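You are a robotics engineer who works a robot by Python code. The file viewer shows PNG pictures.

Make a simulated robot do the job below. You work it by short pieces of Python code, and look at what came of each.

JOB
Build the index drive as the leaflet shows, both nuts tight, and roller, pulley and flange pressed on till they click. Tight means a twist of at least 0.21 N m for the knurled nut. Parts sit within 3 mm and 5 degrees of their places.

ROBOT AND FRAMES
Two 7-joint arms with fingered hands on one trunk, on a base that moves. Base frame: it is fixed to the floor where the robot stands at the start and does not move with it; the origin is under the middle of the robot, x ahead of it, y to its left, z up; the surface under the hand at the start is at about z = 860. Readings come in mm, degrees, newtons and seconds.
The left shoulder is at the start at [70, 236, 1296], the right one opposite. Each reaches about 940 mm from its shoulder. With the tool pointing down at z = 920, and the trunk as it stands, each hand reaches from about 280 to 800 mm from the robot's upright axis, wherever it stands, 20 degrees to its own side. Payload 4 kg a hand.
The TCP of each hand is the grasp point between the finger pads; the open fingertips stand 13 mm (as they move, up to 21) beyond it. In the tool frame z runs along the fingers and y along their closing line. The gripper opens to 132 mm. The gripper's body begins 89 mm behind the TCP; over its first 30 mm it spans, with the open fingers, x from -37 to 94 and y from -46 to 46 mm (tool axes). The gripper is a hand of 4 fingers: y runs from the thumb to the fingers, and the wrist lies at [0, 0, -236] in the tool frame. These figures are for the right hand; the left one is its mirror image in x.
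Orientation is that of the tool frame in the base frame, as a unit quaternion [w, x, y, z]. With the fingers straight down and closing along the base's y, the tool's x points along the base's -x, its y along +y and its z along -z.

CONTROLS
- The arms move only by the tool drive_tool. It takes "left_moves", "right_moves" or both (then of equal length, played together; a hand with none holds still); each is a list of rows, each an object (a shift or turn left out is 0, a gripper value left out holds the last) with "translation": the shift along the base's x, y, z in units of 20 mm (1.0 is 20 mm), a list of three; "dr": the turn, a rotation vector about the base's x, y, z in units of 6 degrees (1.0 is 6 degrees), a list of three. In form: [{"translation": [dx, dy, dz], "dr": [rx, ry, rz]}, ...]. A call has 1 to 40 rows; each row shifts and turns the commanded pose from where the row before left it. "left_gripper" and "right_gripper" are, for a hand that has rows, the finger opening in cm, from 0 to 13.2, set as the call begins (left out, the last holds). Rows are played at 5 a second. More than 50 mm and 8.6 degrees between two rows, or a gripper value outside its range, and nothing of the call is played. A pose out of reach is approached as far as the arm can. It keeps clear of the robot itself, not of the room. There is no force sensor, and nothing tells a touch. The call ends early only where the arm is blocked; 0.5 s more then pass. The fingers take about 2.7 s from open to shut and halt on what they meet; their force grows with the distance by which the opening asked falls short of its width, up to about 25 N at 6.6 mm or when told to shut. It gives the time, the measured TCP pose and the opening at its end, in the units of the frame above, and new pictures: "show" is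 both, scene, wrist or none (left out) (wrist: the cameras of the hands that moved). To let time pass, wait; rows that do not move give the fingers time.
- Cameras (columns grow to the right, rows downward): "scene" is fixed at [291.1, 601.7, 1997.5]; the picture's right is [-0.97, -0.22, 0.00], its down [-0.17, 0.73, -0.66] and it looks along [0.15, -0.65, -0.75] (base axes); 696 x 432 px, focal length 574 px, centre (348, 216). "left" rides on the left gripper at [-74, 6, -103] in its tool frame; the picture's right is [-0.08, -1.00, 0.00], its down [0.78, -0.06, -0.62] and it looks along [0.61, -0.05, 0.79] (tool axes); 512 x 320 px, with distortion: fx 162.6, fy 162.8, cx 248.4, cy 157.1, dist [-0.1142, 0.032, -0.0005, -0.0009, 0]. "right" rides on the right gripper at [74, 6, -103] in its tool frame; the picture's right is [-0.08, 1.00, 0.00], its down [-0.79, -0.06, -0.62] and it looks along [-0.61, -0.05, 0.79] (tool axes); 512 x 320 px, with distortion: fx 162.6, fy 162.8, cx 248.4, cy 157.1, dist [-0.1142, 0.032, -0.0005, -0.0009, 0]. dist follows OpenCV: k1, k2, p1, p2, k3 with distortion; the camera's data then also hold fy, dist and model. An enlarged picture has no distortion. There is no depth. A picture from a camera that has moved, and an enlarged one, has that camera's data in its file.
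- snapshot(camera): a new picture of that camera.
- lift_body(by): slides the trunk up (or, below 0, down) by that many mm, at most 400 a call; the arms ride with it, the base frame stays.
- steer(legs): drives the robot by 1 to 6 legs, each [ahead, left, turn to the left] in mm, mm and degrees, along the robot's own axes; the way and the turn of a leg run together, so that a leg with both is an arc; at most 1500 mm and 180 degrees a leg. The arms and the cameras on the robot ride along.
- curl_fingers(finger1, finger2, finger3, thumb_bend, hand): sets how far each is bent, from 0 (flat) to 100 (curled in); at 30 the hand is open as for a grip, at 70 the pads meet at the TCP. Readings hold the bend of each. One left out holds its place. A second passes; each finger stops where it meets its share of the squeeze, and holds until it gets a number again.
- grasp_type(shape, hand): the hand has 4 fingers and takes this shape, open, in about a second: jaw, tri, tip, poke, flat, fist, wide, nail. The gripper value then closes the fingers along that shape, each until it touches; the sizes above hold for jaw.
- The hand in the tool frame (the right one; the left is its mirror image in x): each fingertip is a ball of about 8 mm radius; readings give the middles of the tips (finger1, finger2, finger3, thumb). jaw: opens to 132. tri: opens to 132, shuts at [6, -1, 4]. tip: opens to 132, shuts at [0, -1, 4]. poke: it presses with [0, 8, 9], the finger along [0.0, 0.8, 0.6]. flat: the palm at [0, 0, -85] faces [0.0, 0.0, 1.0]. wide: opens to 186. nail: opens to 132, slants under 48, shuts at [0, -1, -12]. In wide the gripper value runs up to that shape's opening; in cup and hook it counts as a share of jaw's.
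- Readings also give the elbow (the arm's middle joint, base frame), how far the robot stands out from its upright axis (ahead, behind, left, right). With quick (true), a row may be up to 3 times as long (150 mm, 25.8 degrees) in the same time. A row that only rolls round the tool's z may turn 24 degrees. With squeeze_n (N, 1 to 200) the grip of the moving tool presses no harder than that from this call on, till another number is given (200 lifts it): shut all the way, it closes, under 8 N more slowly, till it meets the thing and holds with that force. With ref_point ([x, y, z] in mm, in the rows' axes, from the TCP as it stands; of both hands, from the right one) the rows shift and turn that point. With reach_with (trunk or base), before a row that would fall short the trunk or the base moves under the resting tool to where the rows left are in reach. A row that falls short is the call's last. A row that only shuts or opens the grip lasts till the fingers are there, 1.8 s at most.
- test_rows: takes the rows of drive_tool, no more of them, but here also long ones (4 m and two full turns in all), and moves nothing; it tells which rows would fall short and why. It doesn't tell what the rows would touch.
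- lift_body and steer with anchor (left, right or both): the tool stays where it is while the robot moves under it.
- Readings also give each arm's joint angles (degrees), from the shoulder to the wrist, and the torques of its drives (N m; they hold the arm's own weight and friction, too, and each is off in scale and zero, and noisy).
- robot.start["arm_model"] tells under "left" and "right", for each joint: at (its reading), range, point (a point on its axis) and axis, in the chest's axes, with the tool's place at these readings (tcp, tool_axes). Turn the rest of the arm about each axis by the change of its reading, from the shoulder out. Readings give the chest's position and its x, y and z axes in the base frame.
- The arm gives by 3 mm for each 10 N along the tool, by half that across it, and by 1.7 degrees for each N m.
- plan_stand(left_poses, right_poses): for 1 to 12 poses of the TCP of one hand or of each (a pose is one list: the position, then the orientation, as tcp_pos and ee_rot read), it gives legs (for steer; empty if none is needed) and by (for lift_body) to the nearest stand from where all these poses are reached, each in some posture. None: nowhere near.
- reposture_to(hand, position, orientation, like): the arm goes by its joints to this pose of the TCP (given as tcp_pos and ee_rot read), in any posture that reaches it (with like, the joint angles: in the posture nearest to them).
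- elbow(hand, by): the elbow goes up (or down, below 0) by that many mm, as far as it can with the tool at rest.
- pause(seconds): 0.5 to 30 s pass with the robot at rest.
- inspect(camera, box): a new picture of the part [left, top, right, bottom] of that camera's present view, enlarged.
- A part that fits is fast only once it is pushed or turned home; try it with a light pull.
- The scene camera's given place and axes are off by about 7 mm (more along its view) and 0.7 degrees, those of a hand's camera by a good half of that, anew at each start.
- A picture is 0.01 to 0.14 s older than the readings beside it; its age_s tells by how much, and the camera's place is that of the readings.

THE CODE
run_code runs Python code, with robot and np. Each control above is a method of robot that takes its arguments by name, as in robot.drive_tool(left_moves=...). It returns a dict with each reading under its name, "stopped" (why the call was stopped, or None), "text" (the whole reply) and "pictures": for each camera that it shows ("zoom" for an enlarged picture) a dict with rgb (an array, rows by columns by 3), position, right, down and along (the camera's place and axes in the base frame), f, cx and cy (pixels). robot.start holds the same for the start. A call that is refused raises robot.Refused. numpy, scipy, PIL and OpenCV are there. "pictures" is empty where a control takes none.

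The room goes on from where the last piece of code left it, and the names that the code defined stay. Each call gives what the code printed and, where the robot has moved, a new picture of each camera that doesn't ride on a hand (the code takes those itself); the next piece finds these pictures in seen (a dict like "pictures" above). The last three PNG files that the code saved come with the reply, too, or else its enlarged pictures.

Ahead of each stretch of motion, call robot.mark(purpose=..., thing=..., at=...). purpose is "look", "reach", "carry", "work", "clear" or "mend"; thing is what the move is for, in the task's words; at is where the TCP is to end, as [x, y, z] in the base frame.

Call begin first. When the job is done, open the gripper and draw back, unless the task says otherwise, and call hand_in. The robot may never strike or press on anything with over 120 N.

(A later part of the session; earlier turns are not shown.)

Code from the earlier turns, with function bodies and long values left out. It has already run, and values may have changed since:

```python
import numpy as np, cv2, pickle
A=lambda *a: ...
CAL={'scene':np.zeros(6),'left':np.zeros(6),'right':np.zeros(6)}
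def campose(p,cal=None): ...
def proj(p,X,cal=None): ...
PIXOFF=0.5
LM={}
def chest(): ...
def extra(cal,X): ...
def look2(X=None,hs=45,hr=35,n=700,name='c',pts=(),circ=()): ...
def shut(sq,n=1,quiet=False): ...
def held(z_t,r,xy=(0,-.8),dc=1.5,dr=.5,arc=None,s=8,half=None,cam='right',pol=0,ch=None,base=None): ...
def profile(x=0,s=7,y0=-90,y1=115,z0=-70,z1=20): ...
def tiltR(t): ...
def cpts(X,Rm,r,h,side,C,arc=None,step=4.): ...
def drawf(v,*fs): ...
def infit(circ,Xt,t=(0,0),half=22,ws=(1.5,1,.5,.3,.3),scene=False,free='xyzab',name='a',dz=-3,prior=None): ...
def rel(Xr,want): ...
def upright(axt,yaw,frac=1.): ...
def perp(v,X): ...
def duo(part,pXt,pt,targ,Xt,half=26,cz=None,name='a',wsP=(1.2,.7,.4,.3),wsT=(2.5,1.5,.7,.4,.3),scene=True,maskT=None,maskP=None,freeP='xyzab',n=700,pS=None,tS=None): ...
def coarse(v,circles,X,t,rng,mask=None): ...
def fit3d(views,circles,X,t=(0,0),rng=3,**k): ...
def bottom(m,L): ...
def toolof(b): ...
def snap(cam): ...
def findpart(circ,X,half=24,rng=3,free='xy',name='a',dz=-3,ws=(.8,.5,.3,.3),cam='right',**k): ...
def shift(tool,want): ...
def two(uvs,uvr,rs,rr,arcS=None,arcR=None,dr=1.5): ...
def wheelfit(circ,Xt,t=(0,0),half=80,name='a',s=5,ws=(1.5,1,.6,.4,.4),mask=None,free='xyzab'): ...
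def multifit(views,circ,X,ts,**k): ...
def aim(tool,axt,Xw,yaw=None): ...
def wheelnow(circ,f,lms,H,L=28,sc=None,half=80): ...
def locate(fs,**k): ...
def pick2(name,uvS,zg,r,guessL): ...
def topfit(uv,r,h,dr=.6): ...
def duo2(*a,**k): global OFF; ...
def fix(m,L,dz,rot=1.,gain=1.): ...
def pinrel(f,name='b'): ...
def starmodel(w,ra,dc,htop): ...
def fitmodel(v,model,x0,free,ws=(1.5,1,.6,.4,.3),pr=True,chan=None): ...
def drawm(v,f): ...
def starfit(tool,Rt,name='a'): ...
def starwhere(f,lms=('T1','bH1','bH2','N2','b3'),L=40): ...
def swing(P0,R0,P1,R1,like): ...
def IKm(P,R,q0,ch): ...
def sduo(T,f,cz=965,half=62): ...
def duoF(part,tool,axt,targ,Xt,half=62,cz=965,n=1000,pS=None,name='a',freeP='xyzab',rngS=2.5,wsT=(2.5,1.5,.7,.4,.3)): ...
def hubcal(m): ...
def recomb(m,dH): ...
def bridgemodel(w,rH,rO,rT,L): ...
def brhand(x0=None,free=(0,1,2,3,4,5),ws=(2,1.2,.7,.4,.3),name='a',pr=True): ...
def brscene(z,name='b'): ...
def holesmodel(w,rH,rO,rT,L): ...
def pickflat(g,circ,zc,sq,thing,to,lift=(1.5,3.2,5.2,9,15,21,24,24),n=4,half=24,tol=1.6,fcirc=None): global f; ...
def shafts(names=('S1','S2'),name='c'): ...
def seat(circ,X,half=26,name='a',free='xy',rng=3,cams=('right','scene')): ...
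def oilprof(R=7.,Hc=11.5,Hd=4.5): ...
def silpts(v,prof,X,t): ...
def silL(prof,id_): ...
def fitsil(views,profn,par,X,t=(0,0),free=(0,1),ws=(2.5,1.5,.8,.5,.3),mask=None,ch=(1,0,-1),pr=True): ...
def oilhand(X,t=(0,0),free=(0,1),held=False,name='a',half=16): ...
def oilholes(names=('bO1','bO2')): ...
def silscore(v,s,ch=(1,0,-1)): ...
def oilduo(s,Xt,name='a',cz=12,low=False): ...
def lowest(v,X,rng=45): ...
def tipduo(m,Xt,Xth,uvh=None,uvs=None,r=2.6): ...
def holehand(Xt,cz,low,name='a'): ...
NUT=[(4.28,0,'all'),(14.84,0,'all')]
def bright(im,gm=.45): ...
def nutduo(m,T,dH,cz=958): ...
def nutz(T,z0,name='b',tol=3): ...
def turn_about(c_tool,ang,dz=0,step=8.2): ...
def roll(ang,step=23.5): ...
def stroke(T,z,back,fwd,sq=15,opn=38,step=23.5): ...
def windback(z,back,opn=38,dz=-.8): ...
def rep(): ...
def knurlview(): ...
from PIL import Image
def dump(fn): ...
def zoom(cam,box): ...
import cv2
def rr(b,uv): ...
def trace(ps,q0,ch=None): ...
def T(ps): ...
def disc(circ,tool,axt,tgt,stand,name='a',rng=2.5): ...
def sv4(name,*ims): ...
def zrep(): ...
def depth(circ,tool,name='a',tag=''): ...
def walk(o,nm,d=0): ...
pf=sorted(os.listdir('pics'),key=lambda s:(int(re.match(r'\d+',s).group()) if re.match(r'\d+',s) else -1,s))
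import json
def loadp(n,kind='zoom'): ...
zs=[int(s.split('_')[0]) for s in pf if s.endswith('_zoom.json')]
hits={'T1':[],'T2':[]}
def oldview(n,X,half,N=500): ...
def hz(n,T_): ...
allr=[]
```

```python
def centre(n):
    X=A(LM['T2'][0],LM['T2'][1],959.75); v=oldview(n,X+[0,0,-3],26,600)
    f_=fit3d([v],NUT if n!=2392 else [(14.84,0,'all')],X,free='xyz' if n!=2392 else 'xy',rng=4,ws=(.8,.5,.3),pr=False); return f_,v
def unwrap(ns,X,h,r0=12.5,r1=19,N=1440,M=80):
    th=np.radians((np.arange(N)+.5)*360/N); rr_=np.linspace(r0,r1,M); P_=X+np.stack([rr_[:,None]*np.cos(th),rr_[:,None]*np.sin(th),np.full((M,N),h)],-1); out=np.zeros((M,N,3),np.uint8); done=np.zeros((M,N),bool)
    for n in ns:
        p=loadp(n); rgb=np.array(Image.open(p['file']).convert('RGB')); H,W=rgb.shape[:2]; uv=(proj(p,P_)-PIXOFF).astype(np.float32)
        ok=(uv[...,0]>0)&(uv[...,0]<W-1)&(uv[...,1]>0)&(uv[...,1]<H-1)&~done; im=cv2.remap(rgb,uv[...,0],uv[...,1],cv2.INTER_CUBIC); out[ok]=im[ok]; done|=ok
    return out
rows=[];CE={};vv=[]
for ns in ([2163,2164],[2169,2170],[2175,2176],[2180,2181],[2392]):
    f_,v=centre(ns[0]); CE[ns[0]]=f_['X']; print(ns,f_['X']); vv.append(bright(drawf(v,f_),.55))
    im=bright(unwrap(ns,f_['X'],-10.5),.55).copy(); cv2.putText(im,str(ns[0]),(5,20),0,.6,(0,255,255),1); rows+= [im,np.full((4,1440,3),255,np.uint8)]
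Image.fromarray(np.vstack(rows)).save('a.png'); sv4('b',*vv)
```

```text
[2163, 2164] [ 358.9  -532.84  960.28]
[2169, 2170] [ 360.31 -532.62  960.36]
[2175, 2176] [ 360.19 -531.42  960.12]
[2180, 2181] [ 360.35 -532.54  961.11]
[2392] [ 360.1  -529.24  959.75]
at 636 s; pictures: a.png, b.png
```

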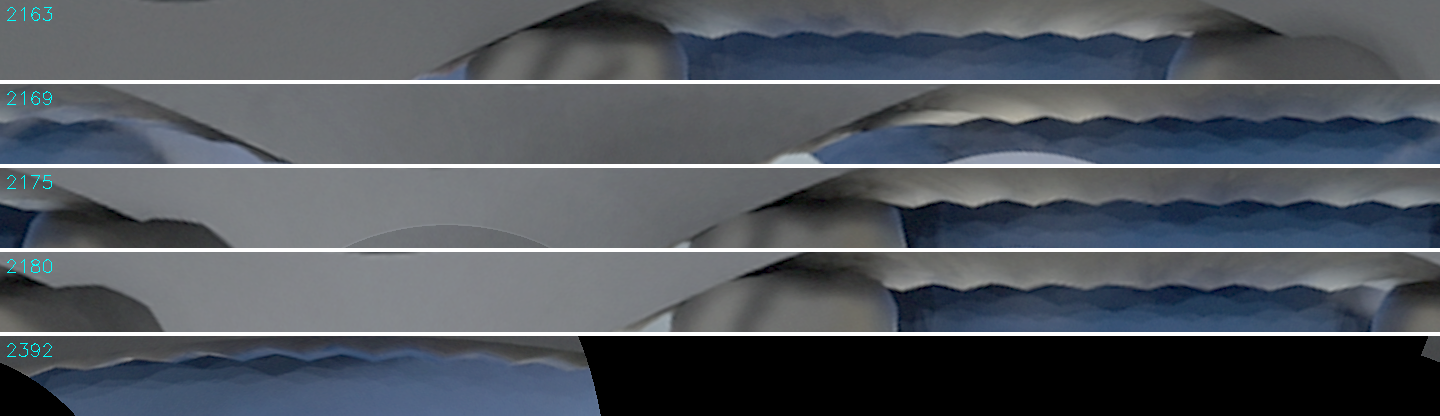

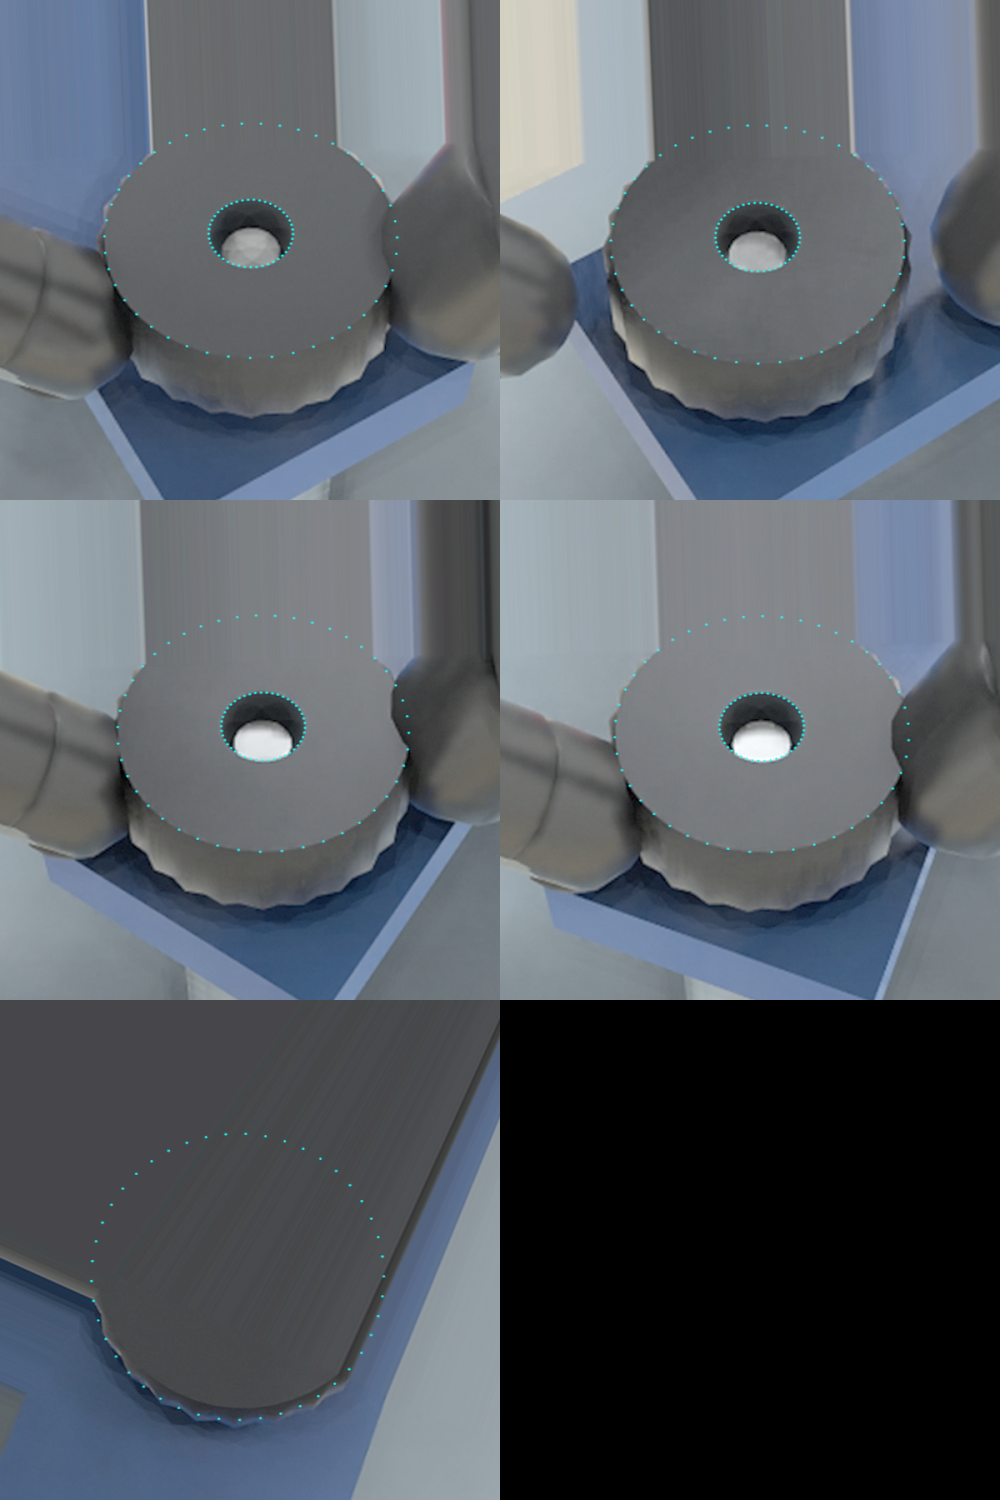

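Request:
hand_in()

```text
Handed in.
```

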